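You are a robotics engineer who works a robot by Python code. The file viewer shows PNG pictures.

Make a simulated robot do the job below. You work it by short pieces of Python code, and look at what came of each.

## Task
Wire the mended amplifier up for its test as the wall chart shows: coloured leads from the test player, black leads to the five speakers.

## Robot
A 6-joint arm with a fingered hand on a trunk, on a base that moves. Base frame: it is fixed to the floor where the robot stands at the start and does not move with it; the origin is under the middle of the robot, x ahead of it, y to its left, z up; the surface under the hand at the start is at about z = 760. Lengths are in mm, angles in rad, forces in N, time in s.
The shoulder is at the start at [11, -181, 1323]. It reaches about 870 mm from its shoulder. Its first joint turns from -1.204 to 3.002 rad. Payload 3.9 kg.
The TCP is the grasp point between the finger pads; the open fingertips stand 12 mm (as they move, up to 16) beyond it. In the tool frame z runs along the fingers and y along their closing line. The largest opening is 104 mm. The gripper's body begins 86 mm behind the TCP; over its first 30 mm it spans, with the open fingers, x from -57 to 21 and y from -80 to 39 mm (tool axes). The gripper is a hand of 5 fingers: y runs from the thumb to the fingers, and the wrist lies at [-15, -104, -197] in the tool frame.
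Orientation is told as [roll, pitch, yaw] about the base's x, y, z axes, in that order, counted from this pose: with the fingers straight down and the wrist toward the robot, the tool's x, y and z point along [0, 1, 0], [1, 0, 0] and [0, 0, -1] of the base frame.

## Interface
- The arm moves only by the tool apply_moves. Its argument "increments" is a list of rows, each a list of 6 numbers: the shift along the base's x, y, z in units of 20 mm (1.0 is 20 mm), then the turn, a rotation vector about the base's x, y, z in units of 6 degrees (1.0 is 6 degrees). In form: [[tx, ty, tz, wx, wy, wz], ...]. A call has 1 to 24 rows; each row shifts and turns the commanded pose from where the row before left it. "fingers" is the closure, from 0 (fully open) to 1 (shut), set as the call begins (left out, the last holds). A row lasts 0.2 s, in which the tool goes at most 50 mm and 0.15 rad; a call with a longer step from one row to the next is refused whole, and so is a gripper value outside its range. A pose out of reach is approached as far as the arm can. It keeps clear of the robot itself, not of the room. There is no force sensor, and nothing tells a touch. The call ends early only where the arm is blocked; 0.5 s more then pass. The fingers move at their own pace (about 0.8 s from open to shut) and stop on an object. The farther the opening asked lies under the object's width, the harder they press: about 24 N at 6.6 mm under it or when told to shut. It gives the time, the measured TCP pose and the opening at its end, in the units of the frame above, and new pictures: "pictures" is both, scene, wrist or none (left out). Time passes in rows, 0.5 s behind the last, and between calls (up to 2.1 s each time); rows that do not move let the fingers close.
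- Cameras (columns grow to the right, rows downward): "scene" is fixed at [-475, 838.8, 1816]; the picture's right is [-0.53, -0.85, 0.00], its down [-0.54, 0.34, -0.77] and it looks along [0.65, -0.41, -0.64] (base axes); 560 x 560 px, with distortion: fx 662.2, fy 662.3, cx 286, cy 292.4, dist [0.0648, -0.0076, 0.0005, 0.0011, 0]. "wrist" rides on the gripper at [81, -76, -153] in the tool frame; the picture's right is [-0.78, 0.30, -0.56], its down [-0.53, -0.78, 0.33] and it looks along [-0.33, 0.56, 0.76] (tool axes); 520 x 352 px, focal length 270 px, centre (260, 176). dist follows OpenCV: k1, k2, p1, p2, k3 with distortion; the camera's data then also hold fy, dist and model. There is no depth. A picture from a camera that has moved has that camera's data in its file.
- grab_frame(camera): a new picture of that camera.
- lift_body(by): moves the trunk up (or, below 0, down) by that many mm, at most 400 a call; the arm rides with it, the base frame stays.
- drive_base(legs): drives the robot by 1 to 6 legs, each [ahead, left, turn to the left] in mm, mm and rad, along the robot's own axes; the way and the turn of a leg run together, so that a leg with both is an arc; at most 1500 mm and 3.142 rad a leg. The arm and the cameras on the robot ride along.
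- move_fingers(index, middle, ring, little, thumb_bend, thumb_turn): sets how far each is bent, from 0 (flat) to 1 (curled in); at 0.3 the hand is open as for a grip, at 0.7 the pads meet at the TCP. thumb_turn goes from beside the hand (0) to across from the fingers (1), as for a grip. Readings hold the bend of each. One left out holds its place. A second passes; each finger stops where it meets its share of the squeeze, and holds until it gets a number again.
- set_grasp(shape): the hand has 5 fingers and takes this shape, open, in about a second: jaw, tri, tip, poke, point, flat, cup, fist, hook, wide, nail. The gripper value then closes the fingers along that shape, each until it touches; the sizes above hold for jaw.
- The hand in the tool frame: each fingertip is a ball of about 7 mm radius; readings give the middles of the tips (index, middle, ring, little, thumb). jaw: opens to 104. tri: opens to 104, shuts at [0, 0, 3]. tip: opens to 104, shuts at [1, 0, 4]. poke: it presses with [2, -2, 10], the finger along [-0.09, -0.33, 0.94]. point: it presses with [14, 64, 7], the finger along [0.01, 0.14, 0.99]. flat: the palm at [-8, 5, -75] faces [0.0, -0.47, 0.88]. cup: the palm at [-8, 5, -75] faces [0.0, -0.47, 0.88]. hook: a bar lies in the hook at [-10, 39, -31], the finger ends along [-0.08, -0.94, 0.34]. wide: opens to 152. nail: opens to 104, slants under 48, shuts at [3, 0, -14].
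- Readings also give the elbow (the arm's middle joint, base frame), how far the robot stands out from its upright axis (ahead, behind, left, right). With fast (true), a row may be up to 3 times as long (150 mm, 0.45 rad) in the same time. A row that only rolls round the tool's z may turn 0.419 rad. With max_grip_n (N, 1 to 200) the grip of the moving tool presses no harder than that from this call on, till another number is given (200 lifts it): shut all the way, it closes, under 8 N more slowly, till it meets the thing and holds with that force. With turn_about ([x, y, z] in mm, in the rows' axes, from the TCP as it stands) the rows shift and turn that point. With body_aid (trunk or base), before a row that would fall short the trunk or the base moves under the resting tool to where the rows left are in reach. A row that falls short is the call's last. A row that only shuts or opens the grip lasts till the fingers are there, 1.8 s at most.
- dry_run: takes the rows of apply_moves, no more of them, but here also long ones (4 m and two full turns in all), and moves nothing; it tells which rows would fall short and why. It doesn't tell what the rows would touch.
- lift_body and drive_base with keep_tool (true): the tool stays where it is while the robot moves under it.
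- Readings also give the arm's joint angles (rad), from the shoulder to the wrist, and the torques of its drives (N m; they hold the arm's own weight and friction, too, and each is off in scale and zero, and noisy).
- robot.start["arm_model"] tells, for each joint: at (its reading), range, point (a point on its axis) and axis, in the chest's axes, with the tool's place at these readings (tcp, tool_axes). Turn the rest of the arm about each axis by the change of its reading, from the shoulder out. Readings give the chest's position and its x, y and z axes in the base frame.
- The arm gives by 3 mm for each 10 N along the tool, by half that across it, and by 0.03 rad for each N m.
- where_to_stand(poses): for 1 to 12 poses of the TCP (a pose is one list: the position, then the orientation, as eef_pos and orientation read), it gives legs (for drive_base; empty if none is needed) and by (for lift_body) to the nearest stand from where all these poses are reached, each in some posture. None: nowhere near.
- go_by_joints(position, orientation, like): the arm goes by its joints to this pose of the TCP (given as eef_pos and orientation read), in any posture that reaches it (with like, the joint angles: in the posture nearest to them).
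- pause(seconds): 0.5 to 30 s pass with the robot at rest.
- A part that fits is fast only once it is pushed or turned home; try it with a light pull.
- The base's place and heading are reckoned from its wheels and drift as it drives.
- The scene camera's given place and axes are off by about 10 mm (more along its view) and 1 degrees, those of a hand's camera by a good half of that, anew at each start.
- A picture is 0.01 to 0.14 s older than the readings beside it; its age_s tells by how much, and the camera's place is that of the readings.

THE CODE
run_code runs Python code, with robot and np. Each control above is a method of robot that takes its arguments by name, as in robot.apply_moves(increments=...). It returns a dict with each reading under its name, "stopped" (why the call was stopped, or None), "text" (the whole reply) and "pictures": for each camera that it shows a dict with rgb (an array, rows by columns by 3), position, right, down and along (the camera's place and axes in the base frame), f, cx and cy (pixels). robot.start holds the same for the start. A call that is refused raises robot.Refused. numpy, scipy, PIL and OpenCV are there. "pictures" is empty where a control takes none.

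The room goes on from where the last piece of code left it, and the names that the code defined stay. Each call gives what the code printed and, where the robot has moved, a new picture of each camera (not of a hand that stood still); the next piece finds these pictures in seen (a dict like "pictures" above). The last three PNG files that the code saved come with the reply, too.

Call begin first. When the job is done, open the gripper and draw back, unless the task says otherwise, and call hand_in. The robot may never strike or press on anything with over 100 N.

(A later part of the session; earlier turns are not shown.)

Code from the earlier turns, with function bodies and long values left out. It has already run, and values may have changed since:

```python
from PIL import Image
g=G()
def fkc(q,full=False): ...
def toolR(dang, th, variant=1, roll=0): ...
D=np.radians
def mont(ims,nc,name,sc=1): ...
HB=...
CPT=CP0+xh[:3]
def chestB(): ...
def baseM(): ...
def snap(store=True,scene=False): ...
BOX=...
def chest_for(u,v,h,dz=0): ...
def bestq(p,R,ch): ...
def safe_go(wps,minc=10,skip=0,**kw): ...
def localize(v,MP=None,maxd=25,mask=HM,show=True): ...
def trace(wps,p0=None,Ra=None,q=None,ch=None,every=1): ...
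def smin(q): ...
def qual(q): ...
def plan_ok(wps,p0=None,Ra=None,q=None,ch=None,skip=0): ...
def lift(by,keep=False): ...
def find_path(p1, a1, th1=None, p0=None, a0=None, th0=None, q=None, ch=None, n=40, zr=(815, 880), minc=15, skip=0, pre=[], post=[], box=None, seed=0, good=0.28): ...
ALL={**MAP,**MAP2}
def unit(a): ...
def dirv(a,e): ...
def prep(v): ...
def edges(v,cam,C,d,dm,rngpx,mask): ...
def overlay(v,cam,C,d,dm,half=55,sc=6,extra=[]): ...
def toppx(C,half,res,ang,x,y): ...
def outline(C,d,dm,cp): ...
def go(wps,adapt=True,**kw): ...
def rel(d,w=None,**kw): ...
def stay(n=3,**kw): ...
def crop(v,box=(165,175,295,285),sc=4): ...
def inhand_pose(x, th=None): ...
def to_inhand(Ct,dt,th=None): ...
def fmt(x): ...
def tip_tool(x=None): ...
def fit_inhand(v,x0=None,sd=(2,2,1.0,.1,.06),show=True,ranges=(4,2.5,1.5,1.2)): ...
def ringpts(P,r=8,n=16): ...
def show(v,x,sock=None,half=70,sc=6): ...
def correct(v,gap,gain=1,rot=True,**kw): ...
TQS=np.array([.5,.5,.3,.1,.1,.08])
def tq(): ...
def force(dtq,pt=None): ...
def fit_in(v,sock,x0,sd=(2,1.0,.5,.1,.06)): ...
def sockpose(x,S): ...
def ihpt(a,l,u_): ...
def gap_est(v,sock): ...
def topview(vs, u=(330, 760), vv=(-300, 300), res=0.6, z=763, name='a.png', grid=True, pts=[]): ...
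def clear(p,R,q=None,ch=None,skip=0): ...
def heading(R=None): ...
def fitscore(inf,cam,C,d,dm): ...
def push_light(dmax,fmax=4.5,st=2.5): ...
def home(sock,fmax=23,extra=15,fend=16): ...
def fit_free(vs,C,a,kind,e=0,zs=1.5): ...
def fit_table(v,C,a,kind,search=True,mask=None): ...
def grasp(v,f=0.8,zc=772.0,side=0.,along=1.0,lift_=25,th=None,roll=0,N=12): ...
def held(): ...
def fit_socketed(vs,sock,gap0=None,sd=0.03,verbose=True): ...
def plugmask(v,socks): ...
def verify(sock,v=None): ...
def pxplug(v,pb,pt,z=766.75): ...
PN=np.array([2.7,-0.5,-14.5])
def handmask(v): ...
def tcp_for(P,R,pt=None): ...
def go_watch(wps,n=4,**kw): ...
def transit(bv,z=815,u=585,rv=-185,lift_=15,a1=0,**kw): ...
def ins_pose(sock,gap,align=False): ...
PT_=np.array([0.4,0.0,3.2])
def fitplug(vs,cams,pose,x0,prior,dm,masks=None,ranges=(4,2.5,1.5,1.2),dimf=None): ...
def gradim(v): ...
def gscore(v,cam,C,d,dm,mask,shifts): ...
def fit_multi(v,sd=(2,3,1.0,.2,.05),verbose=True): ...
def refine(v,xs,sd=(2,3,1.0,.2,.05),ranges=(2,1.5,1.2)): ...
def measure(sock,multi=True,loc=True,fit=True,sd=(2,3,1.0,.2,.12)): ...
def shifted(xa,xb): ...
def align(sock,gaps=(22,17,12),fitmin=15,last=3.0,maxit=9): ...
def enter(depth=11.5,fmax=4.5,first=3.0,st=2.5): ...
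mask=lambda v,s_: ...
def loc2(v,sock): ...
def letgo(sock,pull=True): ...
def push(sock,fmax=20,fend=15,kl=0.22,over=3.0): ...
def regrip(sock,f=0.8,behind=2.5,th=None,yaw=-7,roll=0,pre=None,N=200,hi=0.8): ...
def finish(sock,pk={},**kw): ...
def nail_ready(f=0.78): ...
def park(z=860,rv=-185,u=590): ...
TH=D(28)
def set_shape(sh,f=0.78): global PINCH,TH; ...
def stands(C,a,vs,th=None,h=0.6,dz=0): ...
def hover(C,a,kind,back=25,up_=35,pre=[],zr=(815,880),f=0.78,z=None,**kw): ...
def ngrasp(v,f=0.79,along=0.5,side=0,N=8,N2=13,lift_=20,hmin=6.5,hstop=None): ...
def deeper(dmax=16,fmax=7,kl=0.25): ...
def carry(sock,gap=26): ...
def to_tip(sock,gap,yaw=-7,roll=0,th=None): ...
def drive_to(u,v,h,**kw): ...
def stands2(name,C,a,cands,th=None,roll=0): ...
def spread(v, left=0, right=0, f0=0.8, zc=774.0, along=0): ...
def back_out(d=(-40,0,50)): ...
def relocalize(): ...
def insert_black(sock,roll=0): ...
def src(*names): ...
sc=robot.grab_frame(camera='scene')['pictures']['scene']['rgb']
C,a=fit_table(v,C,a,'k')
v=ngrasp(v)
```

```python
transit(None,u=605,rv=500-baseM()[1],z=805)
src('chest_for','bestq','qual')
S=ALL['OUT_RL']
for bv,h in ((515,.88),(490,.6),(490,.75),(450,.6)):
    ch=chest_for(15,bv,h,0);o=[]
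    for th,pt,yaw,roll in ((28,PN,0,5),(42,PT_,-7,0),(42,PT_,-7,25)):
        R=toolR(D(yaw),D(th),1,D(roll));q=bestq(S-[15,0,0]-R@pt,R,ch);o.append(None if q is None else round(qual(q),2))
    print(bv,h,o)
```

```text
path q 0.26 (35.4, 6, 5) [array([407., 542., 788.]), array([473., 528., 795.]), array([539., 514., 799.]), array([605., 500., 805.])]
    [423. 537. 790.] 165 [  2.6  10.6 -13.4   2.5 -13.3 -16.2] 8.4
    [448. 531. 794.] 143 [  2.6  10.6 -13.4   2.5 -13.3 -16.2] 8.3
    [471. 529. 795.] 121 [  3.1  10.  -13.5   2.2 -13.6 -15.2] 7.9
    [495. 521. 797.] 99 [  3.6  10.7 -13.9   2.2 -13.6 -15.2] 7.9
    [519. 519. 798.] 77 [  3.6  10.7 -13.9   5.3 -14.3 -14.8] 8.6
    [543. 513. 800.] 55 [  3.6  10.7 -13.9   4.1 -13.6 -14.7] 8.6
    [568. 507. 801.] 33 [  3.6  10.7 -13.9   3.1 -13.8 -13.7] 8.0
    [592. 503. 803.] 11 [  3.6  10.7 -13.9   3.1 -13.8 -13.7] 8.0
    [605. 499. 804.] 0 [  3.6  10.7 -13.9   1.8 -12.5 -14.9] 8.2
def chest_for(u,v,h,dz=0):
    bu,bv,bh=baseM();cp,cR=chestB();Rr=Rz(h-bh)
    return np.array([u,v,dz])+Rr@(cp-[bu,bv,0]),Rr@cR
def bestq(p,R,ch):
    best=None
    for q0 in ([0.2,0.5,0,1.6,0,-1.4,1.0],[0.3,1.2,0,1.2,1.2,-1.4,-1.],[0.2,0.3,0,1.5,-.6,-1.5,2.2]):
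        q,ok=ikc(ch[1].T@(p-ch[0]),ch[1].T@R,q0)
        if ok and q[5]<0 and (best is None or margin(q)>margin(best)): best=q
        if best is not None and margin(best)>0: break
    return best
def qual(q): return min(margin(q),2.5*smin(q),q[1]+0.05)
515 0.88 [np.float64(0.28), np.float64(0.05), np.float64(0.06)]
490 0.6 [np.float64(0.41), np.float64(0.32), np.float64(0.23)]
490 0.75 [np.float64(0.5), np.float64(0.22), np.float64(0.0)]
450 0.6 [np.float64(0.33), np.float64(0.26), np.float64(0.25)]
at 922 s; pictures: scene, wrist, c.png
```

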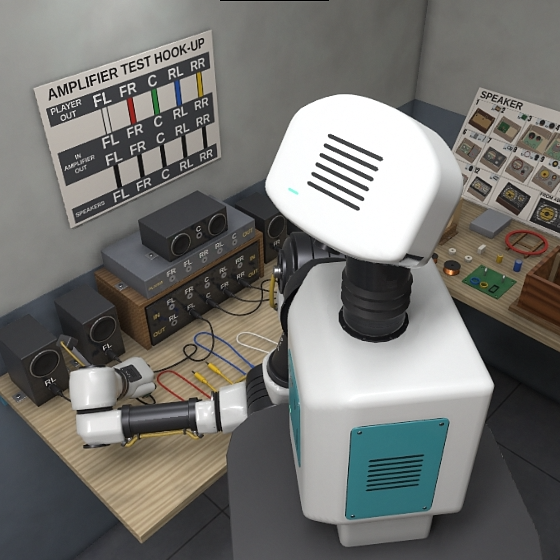

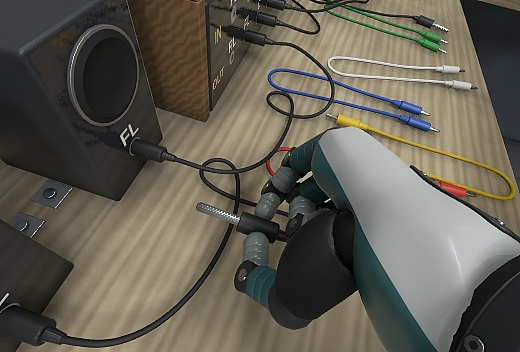

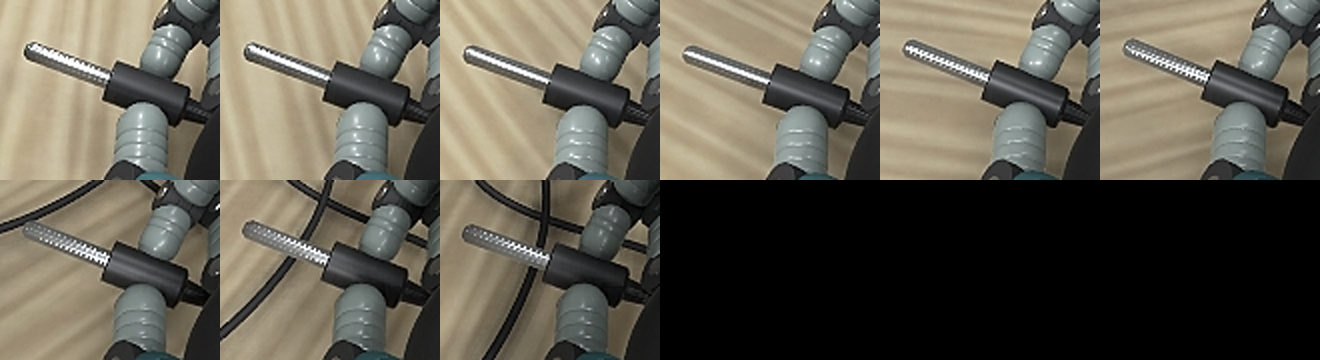

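```python
rel([12,0,15],step=10);drive_to(15,490,0.6);print(g.p,baseM());held()
safe_go([(np.array([600,303,812.]),toolR(0,TH))],skip=2,step=15,hold=1)
g.roll=D(5);v=relocalize();g.ih=fit_multi(v,(2,3,1,.2,.12))
carry('OUT_RL');v=align('OUT_RL')
```

```text
base [ 16.85 495.16   0.6 ] tcp [587.2  306.69 818.83]
[587.2  306.69 818.83] (np.float64(16.847116412324667), np.float64(495.1588720799725), np.float64(0.6008717186095679))
loc 7 rings shift [-0.3   1.65] 0.15 deg res 0.28 view dev [-0.    0.    0.26] vs cmd [0.05 0.54 0.31] [-0.03 -0.    0.12]
multi score 21.8 C [-1.7   1.87 11.6 ] yaw -4.3 pitch 4.7
C [-2.11  2.86 12.39] yaw -2.7 pitch 3.5 tipz 15.0 sc 25 | rings 3 0.05 tip-sock [-26.81   2.95  -0.63] dir 1.8 -1.0
C [-2.02  2.47 11.74] yaw -2.4 pitch 4.0 tipz 14.7 sc 25 | rings 4 0.45 tip-sock [-16.43  -0.86  -0.38] dir 2.1 -0.5
C [-2.01  2.38 11.51] yaw -2.2 pitch 4.3 tipz 14.7 sc 26 | rings 4 0.33 tip-sock [-12.18  -0.46   0.33] dir 2.3 -0.2
C [-2.14  2.57 11.91] yaw -1.9 pitch 3.7 tipz 14.7 sc 26 | rings 4 0.38 tip-sock [-21.37   1.31  -0.02] dir 0.4 -0.5
C [-2.03  2.38 11.54] yaw -1.7 pitch 4.3 tipz 14.8 sc 28 | rings 4 0.29 tip-sock [-17.35  -0.1    0.05] dir 0.5 -0.0
C [-1.98  2.37 11.41] yaw -1.9 pitch 4.1 tipz 14.5 sc 27 | rings 3 0.10 tip-sock [-12.46  -0.83  -0.43] dir 0.3 -0.2
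 last check: shift 0.0 px score 24
at 933 s; pictures: scene, wrist, a.png
```

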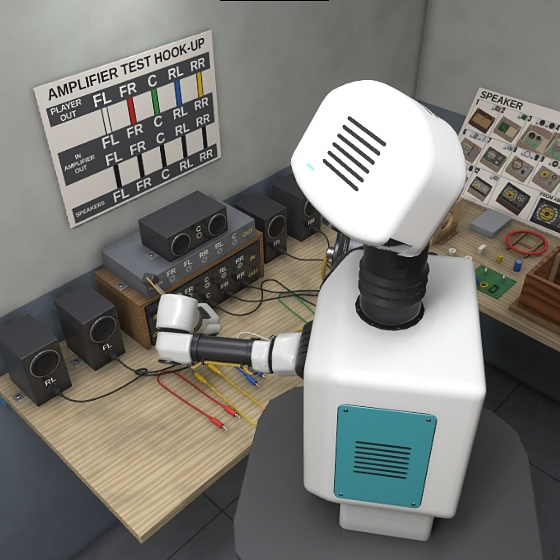

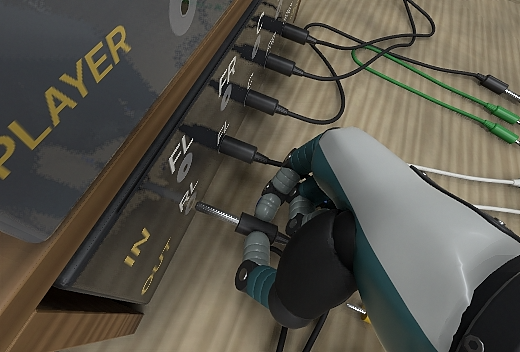

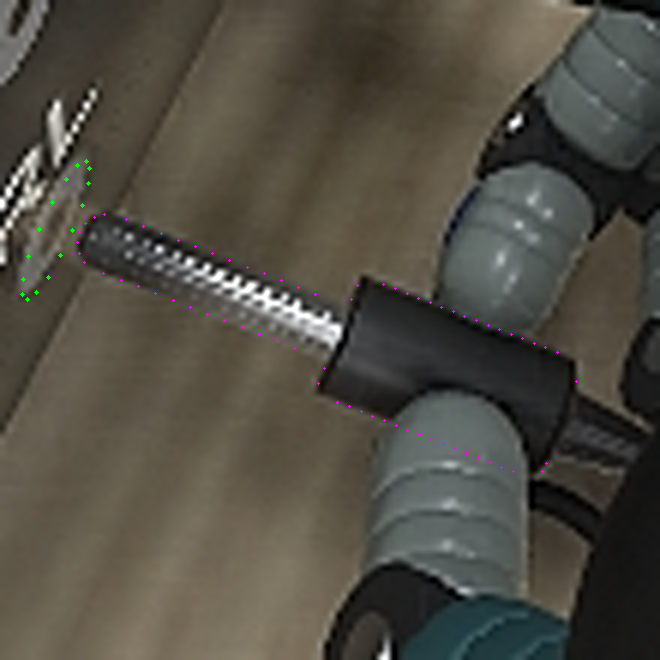

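```python
print(HB);print(BOX)
for dx in (0,10,21): print(dx,clear(g.cp+[dx,0,0],g.cR,g.q,None,2),(g.cp+[dx,0,0]+g.cR@CPT).round(0))
```

```text
[((0, 15, 0), 12), ((0, -15, 0), 12), ((5, 45, -40), 20), ((5, 45, -80), 25), ((-45, 40, -80), 22), ((-42, 15, -48), 14), ((-27, 15, -38), 14), ((0, -50, -50), 25), ((-15, -20, -110), 45), ((-15, -70, -160), 45), ((81, -76, -153), 24), ((90, -92, -175), 20), ((-15, -104, -197), 60), ((-15, -140, -245), 62), ((-15, -165, -280), 55)]
[((689, 14, 700), (850, 380, 890)), ((692, 38, 888), (850, 355, 951)), ((702, 113, 940), (820, 280, 1014)), ((722, 415, 700), (850, 632, 900)), ((722, -245, 700), (850, -26, 900)), ((335, -900, 600), (850, 662, 760)), ((850, -900, 0), (1000, 900, 2000)), ((420, -500, 700), (480, -370, 865)), ((300, -900, 700), (640, -630, 1100))]
0 (0.9, 2, 15) [654. 356. 962.]
10 (-1.2, 2, 15) [664. 356. 962.]
21 (-8.3, 10, 1) [675. 356. 962.]
at 933 s; pictures: none, as the robot has not moved
```

```python
f=enter(depth=8)
if np.linalg.norm(f)<4.5: deeper(dmax=15.5)
```

```text
depth 3.0 F [-0.1  -0.23 -0.63] p-cmd [-0.77  0.04 -0.39]
 depth 5.5 F [-1.72  0.47  0.86] p-cmd [-1.16  0.43  0.57]
 depth 8.0 F [-1.01  0.01  0.07] p-cmd [-1.21  0.19 -0.28]
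 deeper 10.0/1.9N 12.0/3.5N 14.0/6.7N 16.0/7.9N lat [0.01 0.57] depth ~12.7
at 937 s; pictures: scene, wrist, b.png
```

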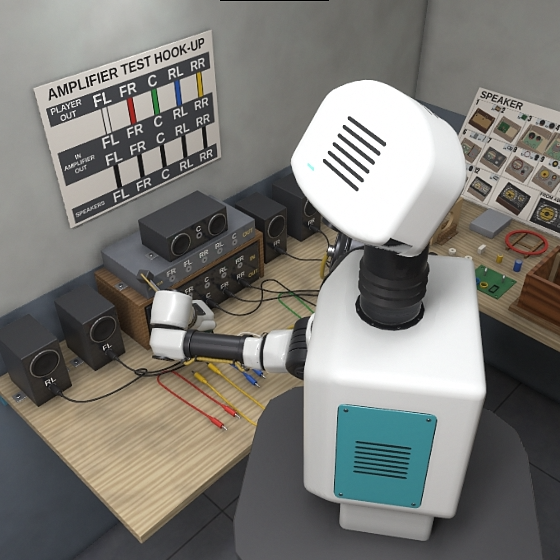

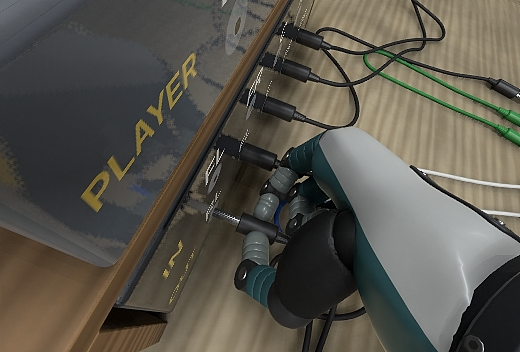

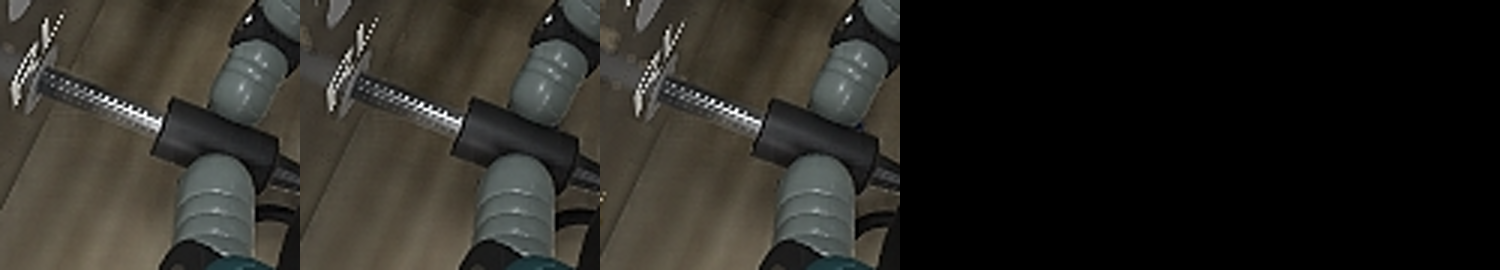

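```python
def resid(dtq,pt):
    cp,cR=chestB();pp,RR,pts,axs=fkc(g.q,True);P=pp+RR@pt
    J=(np.cross(axs,P-pts)/1000)@cR.T;f=force(dtq,pt);return f,np.linalg.norm((dtq+J@f)/TQS)
for i in range(3):
    rel([2,0,0],tol=9);g.dep+=2;d=tq()-g.T0
    print(g.dep,'tip',resid(d,tip_tool()),'cam',resid(d,CPT+[15,0,0]),g.tips[[0,4]].ravel())
    if -force(d)[0]>8.5: break
v=snap();Image.fromarray(crop(v,(185,180,285,270),6)).save('b.png')
```

```text
14.71573339372688 tip (array([-3.57,  0.23,  0.32]), np.float64(1.7340161429027316)) cam (array([-3.73,  0.12, -2.18]), np.float64(3.3814085099567937)) [  3.1   9.6 -13.    3.  -13.1 -15.1]
16.71573339372688 tip (array([-6.82,  0.76,  1.75]), np.float64(3.436560988599224)) cam (array([-8.27,  0.11, -2.66]), np.float64(5.950460578424511)) [  3.1   9.6 -13.    3.  -13.1 -15.1]
18.71573339372688 tip (array([-7.43,  0.96,  1.67]), np.float64(1.6445980244433958)) cam (array([-5.39, -0.38, -3.29]), np.float64(7.4102675488083705)) [  3.1   9.6 -13.    1.6 -13.3 -14.7]
at 939 s; pictures: scene, wrist, b.png
```

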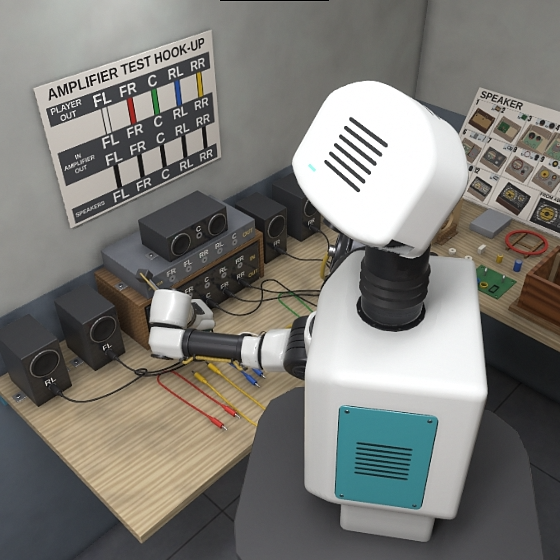

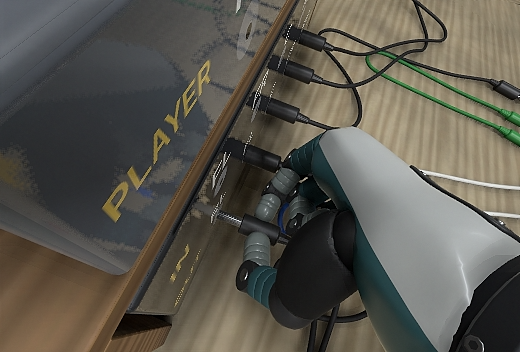

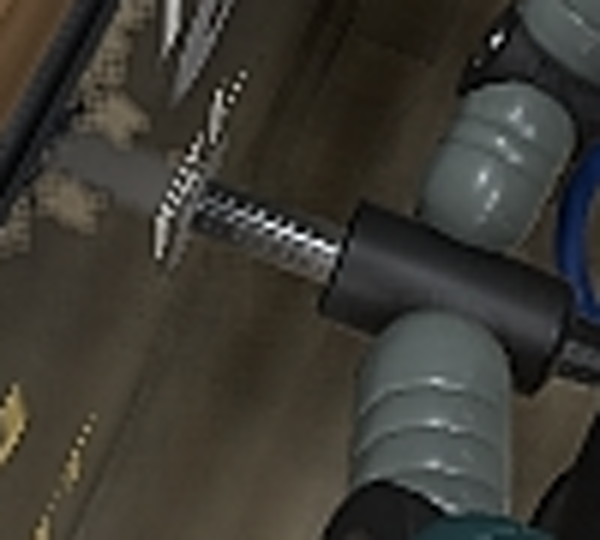

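```python
rel([-3,0,0],tol=9)
to_tip('OUT_RL',15.5)
x=finish('OUT_RL',N=20)
```

```text
gap 16.1 yaw 0.8 pitch 1.3 [ 0.    0.04 -0.12] score 72 next best 58 at 13.9
 before closing, error [ 0.52 -0.07  0.12]
 regrip sep 21.6 [  0.9  10.7   2.9   0.2 -10.9   2.4] [0.18 0.72 0.2 ]
  push adv:moved/F 4:2.1/4N 6:4.1/3N 10:6.2/7N 12:8.1/11N 14:8.4/14N 16:13.0/9N 18:13.2/10N 20:16.1/11N 22:18.3/10N 24:18.8/16N 26:19.5/16N lat [1.78 1.01] F [-16.28   0.29   0.5 ] [  0.9  10.7   2.9  -1.3 -11.4   2. ]
  pull [ 2.19 -2.79 -3.2 ]
 rings 7 res 0.18 dev [-0.   -0.57  0.26]
gap 0.3 yaw -0.1 pitch -0.0 [ 0.    0.47 -0.02] score 28 next best 21 at 4.6
 GAP OUT_RL 0.18 [-0.95  0.34] [ 0.    0.16 -0.06]
DONE OUT_RL
at 968 s; pictures: scene, wrist, c.png
```

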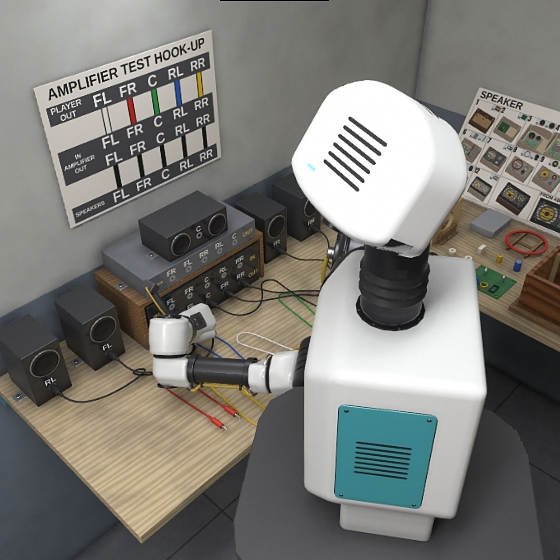

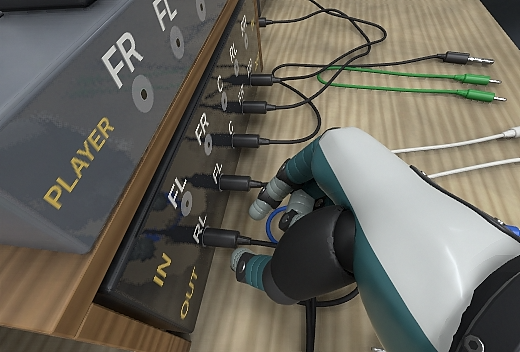

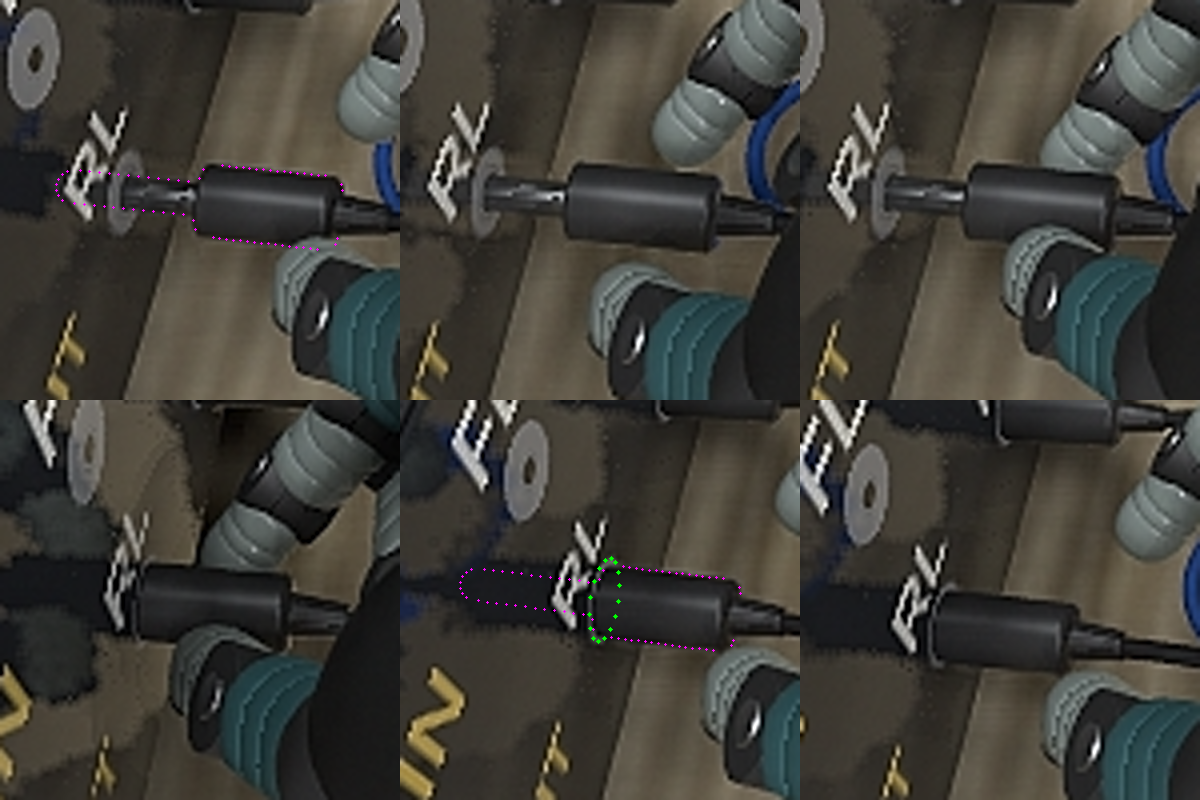

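```python
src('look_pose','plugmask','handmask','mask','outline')
back_out((-50,0,60))
vs=[]
for p,a in (((560,330,900),0),((480,400,900),10),((480,290,900),10)):
    safe_go([(np.array(p,float),toolR(D(a),D(33)))],hold=2,minc=5);vs.append(snap())
topview(vs,u=(330,720),vv=(-30,520),res=0.5);
```

```text
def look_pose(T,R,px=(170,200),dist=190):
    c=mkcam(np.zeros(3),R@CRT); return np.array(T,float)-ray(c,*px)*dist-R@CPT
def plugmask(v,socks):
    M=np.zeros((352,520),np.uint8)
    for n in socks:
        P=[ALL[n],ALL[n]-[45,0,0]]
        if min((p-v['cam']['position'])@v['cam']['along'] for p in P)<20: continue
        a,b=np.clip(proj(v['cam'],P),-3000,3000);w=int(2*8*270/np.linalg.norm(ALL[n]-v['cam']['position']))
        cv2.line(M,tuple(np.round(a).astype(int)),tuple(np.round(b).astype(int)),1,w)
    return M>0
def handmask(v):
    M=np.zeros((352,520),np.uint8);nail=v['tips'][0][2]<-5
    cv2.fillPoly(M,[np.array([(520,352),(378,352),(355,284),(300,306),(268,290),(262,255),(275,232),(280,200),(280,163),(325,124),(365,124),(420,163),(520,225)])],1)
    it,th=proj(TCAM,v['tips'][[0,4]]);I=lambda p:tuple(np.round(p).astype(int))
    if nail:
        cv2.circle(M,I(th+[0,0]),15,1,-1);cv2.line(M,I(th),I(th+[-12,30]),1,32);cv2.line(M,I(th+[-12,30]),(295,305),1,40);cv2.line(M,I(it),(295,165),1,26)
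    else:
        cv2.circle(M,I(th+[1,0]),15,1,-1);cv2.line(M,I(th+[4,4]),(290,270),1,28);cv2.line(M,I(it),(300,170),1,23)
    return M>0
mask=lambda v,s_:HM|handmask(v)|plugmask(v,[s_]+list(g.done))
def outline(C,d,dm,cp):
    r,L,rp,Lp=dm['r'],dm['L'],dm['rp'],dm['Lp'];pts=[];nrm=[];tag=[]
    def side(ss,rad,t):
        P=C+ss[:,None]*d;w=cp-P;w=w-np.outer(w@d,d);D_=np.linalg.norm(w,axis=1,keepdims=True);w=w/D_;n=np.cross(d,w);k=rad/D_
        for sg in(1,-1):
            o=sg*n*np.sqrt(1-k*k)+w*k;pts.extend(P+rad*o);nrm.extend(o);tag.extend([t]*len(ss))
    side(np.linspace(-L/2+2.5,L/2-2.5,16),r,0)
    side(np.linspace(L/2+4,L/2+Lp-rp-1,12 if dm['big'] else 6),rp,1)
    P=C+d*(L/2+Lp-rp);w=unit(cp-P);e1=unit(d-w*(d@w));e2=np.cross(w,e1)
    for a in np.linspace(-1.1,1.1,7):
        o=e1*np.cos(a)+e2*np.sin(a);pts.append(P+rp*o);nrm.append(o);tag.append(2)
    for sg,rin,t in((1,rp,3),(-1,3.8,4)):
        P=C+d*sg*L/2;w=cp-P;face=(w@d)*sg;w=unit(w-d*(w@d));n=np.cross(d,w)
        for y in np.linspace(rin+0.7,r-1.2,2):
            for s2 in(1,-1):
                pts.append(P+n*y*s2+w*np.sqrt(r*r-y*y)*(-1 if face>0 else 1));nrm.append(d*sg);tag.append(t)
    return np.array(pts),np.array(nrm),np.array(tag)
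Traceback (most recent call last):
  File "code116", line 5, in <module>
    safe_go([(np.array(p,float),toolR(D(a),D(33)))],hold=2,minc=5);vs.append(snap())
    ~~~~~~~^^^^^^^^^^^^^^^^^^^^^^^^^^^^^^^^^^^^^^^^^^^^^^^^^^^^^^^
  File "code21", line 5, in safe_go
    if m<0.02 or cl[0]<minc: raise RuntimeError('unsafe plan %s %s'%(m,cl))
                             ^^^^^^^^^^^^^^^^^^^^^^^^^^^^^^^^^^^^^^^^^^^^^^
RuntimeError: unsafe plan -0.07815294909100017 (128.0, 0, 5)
at 971 s; pictures: scene, wrist
```

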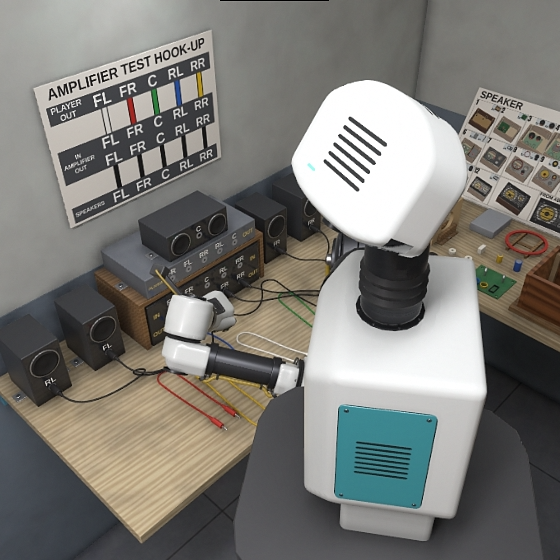

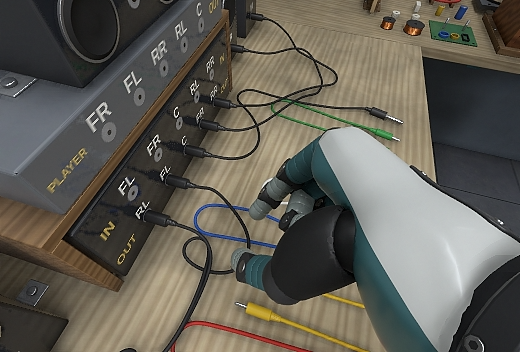

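```python
for p,a,th in (((600,430,870),10,30),((520,440,860),70,30),((470,400,850),130,28)):
    wps=find_path(np.array(p,float),D(a),D(th),zr=(840,900));go(wps,hold=2);vs.append(snap())
topview(vs,u=(330,720),vv=(-30,520),res=0.5);
mont([w['rgb'] for w in vs[1:3]],2,'b.png')
```

```text
path q 0.10 (78.2, 2, 0) [array([580., 380., 885.]), array([600., 430., 870.])]
path q 0.20 (54.1, 2, 1) [array([601., 286., 900.]), array([520., 440., 860.])]
path q 0.26 (78.0, 0, 5) [array([495., 420., 855.]), array([470., 400., 850.])]
at 979 s; pictures: scene, wrist, a.png, b.png
```

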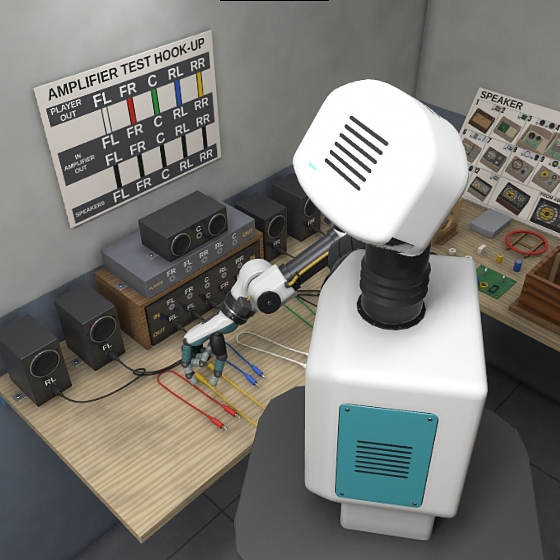

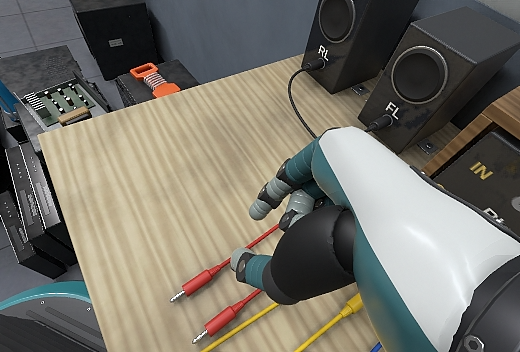

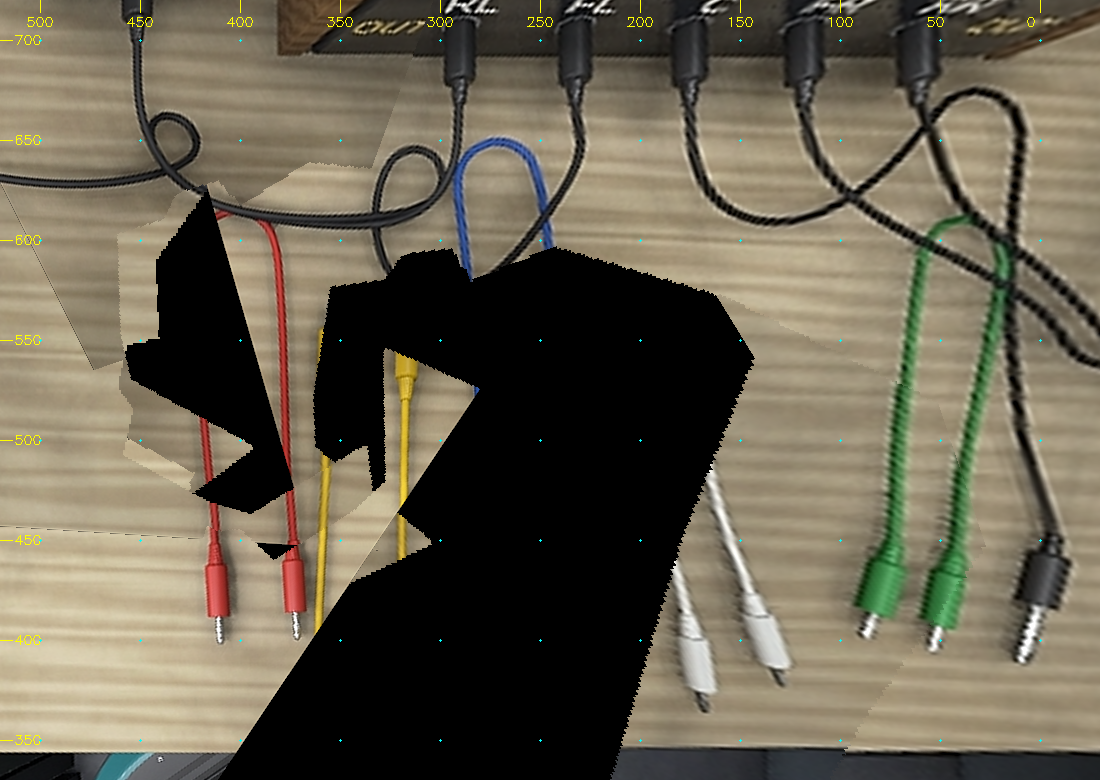

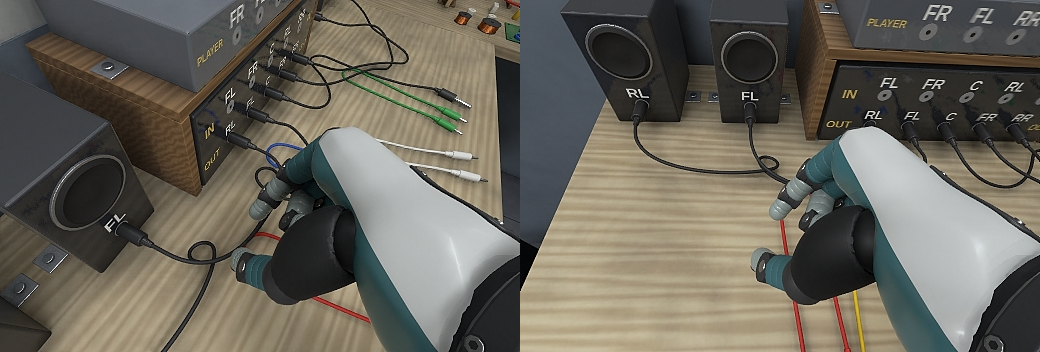

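```python
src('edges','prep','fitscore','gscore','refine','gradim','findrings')
drive_to(15,290,0.6)
v=hover((403,141),D(191),'c',f=0.8)
```

```text
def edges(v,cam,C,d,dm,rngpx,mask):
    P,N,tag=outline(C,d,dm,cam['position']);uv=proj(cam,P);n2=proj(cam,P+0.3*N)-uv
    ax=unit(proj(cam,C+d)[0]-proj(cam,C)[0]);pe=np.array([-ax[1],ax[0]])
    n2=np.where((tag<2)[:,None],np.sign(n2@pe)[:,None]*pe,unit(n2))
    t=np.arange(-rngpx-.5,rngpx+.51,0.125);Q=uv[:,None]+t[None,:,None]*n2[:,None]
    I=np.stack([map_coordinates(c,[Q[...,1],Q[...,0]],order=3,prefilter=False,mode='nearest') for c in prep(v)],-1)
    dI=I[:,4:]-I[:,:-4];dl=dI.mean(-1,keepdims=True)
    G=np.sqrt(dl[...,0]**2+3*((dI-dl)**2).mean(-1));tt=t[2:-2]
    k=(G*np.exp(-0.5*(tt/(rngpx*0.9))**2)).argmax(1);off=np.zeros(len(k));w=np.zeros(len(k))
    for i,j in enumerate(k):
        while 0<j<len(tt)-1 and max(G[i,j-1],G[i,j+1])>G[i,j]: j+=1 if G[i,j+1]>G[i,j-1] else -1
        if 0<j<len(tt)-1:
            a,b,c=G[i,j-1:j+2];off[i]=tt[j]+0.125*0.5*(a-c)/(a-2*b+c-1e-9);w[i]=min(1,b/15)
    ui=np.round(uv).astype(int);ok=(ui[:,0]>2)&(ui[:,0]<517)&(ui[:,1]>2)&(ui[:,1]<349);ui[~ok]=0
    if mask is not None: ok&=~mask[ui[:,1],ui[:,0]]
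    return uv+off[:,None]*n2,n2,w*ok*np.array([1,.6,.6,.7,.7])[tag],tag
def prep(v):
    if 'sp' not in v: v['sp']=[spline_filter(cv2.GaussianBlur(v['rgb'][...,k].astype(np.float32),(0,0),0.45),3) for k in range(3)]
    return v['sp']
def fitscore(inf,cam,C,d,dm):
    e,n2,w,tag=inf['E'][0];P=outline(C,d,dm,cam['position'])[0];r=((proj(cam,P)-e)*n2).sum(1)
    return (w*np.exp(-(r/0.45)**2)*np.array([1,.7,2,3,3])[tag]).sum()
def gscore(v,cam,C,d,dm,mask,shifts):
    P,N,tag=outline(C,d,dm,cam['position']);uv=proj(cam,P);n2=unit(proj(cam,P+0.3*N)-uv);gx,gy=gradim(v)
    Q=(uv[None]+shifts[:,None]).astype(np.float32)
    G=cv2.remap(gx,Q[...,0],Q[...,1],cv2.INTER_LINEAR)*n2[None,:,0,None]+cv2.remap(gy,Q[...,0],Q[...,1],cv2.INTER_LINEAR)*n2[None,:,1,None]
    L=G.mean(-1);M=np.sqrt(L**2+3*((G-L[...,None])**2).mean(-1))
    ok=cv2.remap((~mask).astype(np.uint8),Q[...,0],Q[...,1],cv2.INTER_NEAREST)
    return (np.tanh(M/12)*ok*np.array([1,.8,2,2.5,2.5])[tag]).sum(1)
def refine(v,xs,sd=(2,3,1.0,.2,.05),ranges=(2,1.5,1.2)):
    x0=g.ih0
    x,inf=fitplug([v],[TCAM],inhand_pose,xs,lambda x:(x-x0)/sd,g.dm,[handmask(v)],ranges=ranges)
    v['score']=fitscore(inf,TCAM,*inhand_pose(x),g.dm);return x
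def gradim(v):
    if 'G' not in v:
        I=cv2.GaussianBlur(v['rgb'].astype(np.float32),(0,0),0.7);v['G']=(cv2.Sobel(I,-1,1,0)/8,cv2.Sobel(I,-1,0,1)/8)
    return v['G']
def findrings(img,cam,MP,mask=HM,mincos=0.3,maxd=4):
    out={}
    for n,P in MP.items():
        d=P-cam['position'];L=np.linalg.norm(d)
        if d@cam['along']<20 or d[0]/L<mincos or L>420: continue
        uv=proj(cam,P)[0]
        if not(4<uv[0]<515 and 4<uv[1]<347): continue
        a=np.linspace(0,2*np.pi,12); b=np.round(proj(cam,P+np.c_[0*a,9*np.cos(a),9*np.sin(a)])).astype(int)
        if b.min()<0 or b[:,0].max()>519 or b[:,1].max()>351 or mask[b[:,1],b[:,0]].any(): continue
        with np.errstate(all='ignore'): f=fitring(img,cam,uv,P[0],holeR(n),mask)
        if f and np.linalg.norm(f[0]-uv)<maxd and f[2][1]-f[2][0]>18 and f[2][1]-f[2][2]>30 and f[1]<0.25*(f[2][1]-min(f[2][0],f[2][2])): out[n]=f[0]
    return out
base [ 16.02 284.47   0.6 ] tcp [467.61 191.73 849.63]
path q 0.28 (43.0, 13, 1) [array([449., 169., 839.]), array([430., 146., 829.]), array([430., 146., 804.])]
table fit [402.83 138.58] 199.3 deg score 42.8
at 985 s; pictures: scene, wrist, a.png
```

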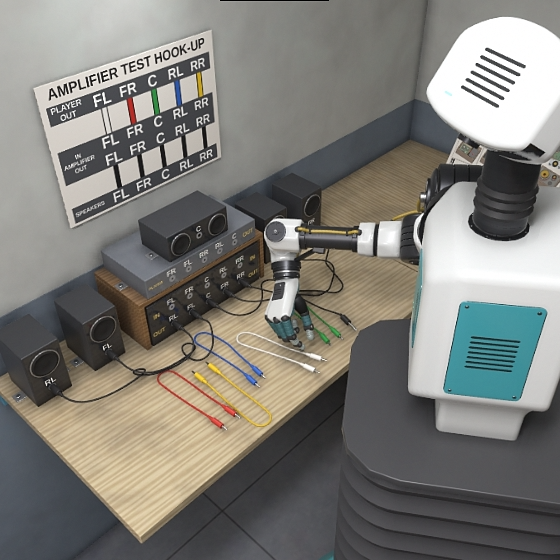

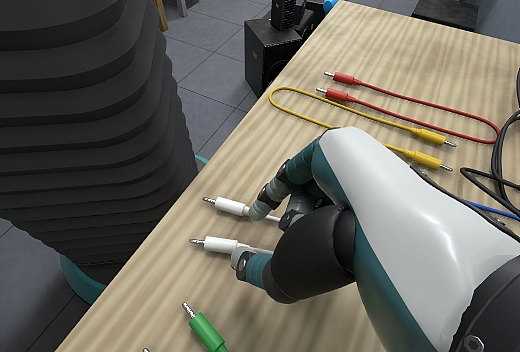

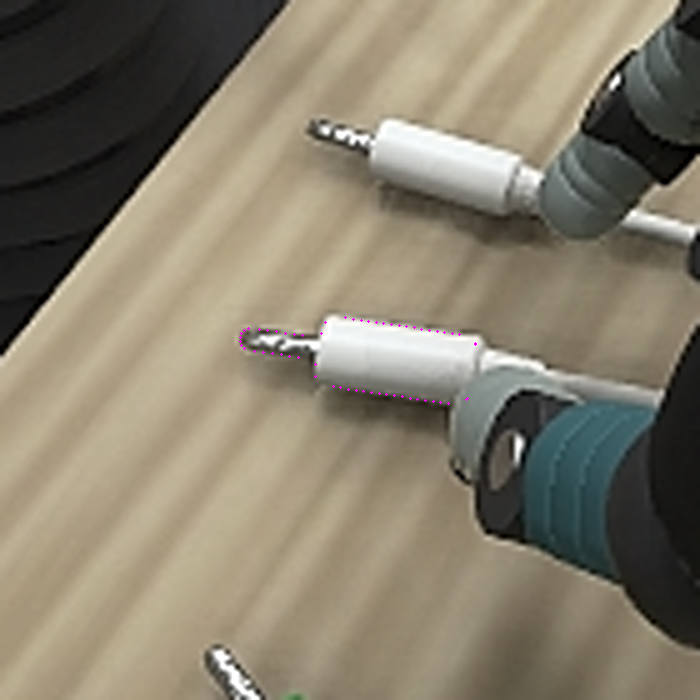

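```python
C1,a1=pxplug(v,(231,207),(203,199),765.5);C1,a1=fit_table(v,C1,a1,'c')
a=g.tgt[1];Cw2=g.tgt[0].copy()
spread(v,left=28)
set_shape('nail')
v=hover(C1-dirv(a+np.pi/2,0)*22,a1,'c')
```

```text
[393.1  172.76 765.5 ] 190.5306613791472
table fit [391.05 173.17] 190.4 deg score 48.3
 spread tips [ -0.2  31.3   4.4   0.6 -31.6   2.9]
path q 0.37 (33.3, 6, 5) [array([403., 175., 820.]), array([404., 198., 811.]), array([404., 198., 786.])]
table fit [386.47 193.15] 186.4 deg score 44.2
at 996 s; pictures: scene, wrist, a.png
```

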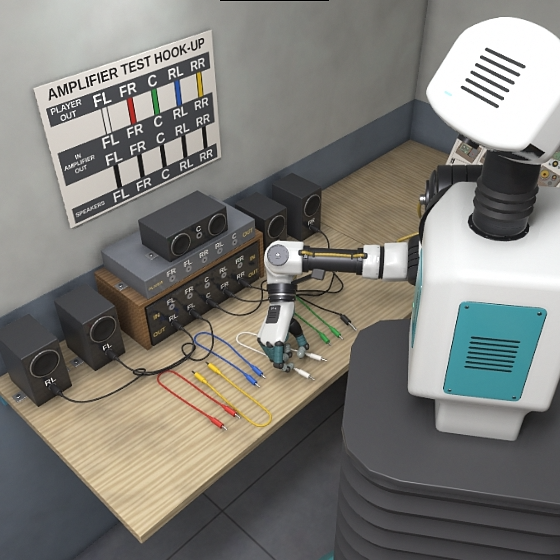

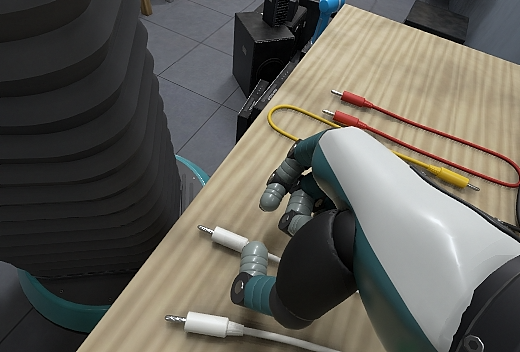

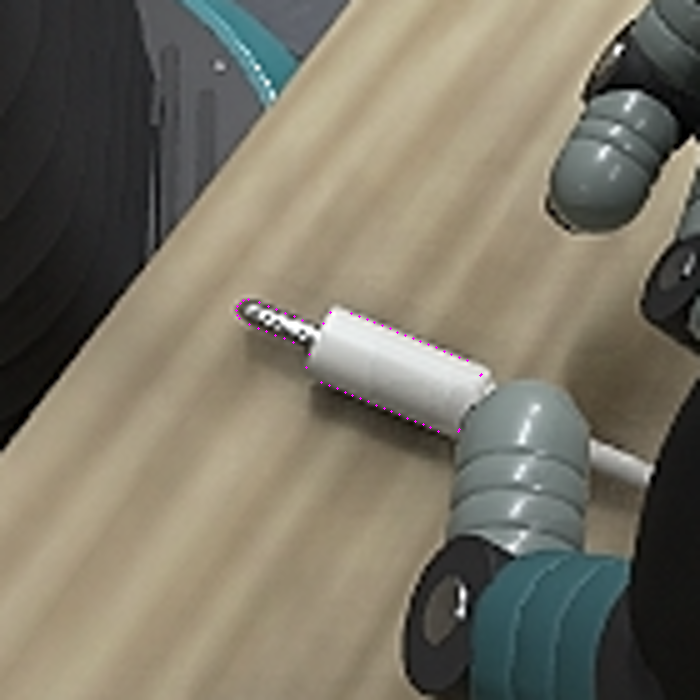

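```python
v=ngrasp(v,f=0.8)
```

```text
table fit [386.94 192.64] 186.7 deg score 32.6
 down 11.4/12.2/-0.6N 10.4/12.5/0.6N 9.7/10.0/0.5N 8.6/9.0/0.3N 7.4/8.8/3.6N
 shut [  4.6   8.  -13.6   2.6 -11.7 -16.4]
 on bench C [-3.53  1.   10.91] yaw 0.0 pitch 0.2 pinch [-3.86  1.85 14.93]
 lifted [  3.9   8.2 -12.9   2.9 -11.6 -14.5]
multi score 16.6 C [-3.38  2.1  10.59] yaw 2.6 pitch -0.9
at 1005 s; pictures: scene, wrist, b.png
```

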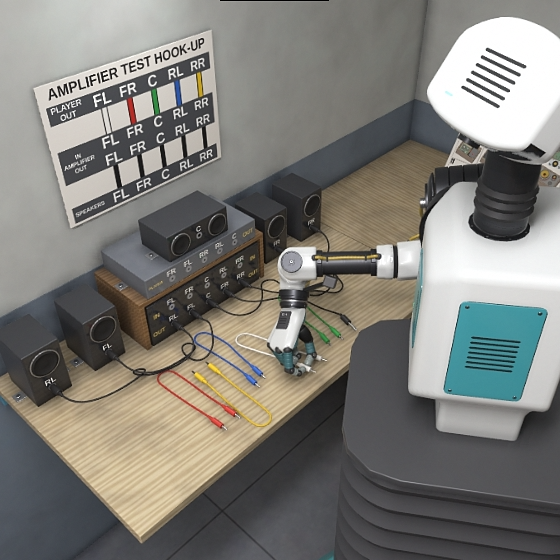

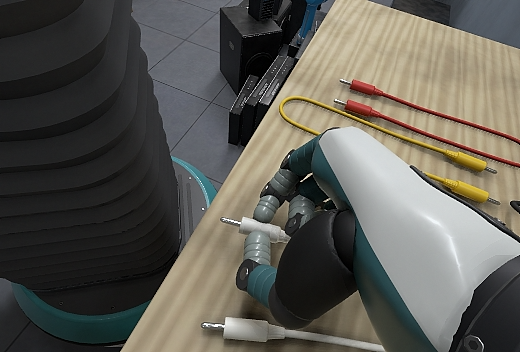

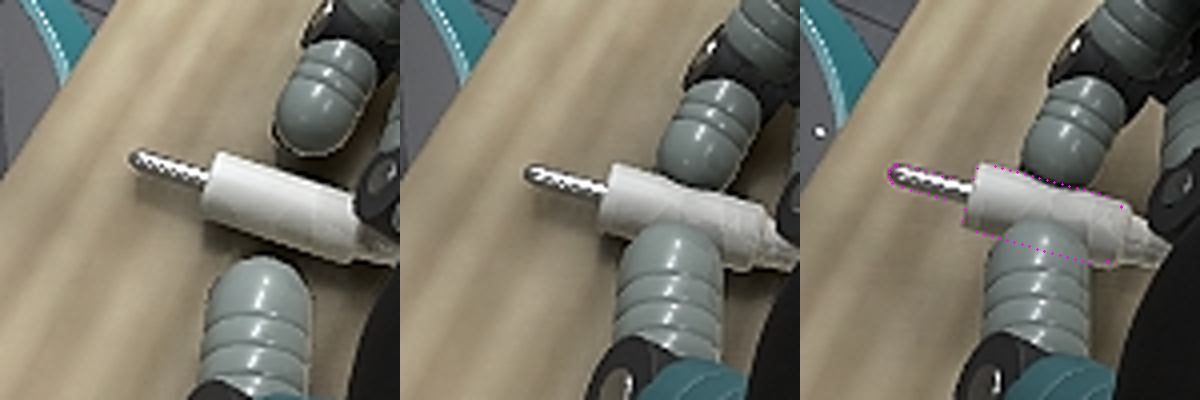

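```python
def standtab(sock,rvs=(100,140,180,220,260),hs=(0.6,),dzs=(0,),cases=((28,0,12),(28,0,0),(28,0,-12),(42,-7,0),(42,-7,25))):
    S=ALL[sock]
    for h in hs:
      for dz in dzs:
        for rv in rvs:
            ch=chest_for(15,S[1]+rv,h,dz);o=[]
            for th,yaw,roll in cases:
                R=toolR(D(yaw),D(th),1,D(roll));pt=PN if th==28 else PT_;qq=[]
                for back in (14,60):
                    q=bestq(S-[back,0,0]-R@pt,R,ch);qq.append(-9 if q is None else qual(q))
                o.append('%5.2f'%min(qq))
            print(sock,'h',h,'dz',dz,'rv',rv,*o)
standtab('IN_FL',dzs=(0,50));standtab('P_FR',dzs=(0,60,120));print(chestB()[0],g.r.keys())
```

```text
IN_FL h 0.6 dz 0 rv 100  0.26  0.19  0.15  0.14  0.27
IN_FL h 0.6 dz 0 rv 140  0.36  0.28  0.22  0.22  0.28
IN_FL h 0.6 dz 0 rv 180  0.47  0.37  0.30  0.31  0.23
IN_FL h 0.6 dz 0 rv 220  0.51  0.47  0.39  0.41  0.15
IN_FL h 0.6 dz 0 rv 260  0.55  0.51  0.48  0.37  0.07
IN_FL h 0.6 dz 50 rv 100  0.24  0.18  0.14  0.13  0.24
IN_FL h 0.6 dz 50 rv 140  0.33  0.26  0.21  0.21  0.23
IN_FL h 0.6 dz 50 rv 180  0.42  0.34  0.28  0.28  0.20
IN_FL h 0.6 dz 50 rv 220  0.51  0.42  0.35  0.31  0.16
IN_FL h 0.6 dz 50 rv 260  0.57  0.50  0.43  0.29  0.11
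P_FR h 0.6 dz 0 rv 100  0.25  0.22  0.16  0.15  0.31
P_FR h 0.6 dz 0 rv 140  0.25  0.26  0.25  0.25  0.33
P_FR h 0.6 dz 0 rv 180  0.26  0.26  0.30  0.33  0.23
P_FR h 0.6 dz 0 rv 220  0.31  0.28  0.30  0.33  0.08
P_FR h 0.6 dz 0 rv 260  0.40  0.31  0.32  0.34 -0.13
P_FR h 0.6 dz 60 rv 100  0.27  0.20  0.15  0.14  0.28
P_FR h 0.6 dz 60 rv 140  0.37  0.29  0.23  0.23  0.29
P_FR h 0.6 dz 60 rv 180  0.44  0.38  0.31  0.32  0.23
P_FR h 0.6 dz 60 rv 220  0.47  0.44  0.40  0.43  0.15
P_FR h 0.6 dz 60 rv 260  0.53  0.47  0.47  0.39  0.04
P_FR h 0.6 dz 120 rv 100  0.24  0.18  0.14  0.13  0.25
P_FR h 0.6 dz 120 rv 140  0.33  0.26  0.21  0.21  0.23
P_FR h 0.6 dz 120 rv 180  0.42  0.34  0.28  0.29  0.20
P_FR h 0.6 dz 120 rv 220  0.51  0.42  0.35  0.32  0.16
P_FR h 0.6 dz 120 rv 260  0.56  0.51  0.43  0.30  0.11
[  -6.01  267.16 1290.53] dict_keys(['stopped', 'text', 'time', 'eef_pos', 'orientation', 'opening', 'shape', 'bend', 'fingertips', 'joint angles', 'joint torques', 'elbow', "joints allow a turn about the tool's z of", 'trunk travel left (down, up)', 'robot x, y, heading', 'stands out', 'chest position', 'chest axes', 'pictures'])
at 1005 s; pictures: none, as the robot has not moved
```

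```python
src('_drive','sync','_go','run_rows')
transit(None,u=560,rv=-120,z=845)
```

```text
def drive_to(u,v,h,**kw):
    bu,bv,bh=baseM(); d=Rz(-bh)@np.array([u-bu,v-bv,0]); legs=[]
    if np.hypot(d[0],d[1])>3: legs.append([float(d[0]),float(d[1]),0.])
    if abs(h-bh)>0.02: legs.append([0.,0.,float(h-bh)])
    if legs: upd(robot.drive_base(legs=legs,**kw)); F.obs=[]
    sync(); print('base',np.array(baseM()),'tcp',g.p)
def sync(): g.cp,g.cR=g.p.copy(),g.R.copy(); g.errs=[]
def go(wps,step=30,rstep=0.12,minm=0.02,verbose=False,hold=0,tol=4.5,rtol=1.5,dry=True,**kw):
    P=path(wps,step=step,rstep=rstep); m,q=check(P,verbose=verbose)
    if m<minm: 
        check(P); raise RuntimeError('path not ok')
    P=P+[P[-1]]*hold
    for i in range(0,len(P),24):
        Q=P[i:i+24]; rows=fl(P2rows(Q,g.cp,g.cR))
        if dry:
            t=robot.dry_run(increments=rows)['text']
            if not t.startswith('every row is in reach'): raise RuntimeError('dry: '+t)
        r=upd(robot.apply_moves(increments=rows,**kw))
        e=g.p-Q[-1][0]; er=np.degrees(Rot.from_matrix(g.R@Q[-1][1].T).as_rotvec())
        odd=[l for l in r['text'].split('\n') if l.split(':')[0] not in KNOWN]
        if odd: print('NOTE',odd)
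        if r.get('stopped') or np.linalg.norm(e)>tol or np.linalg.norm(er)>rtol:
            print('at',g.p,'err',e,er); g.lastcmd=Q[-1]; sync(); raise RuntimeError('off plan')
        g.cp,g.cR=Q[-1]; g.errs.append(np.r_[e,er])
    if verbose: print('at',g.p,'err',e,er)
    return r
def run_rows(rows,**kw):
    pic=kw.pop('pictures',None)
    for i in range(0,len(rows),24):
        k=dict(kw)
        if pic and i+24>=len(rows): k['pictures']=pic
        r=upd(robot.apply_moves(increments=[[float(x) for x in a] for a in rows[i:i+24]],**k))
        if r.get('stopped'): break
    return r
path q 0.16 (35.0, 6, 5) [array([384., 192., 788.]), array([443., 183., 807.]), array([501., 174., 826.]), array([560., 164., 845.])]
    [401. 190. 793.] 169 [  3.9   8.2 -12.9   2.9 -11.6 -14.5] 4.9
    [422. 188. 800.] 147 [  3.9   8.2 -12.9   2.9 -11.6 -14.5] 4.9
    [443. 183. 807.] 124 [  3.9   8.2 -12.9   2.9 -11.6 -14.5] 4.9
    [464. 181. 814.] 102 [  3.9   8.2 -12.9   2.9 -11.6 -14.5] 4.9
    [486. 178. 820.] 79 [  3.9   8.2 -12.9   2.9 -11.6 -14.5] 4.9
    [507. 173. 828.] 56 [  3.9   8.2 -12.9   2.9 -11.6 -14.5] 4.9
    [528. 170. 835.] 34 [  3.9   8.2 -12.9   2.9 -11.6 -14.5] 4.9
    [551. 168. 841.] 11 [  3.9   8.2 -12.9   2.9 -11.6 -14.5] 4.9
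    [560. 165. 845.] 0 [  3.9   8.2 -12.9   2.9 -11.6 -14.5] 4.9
at 1018 s; pictures: scene, wrist, c.png
```

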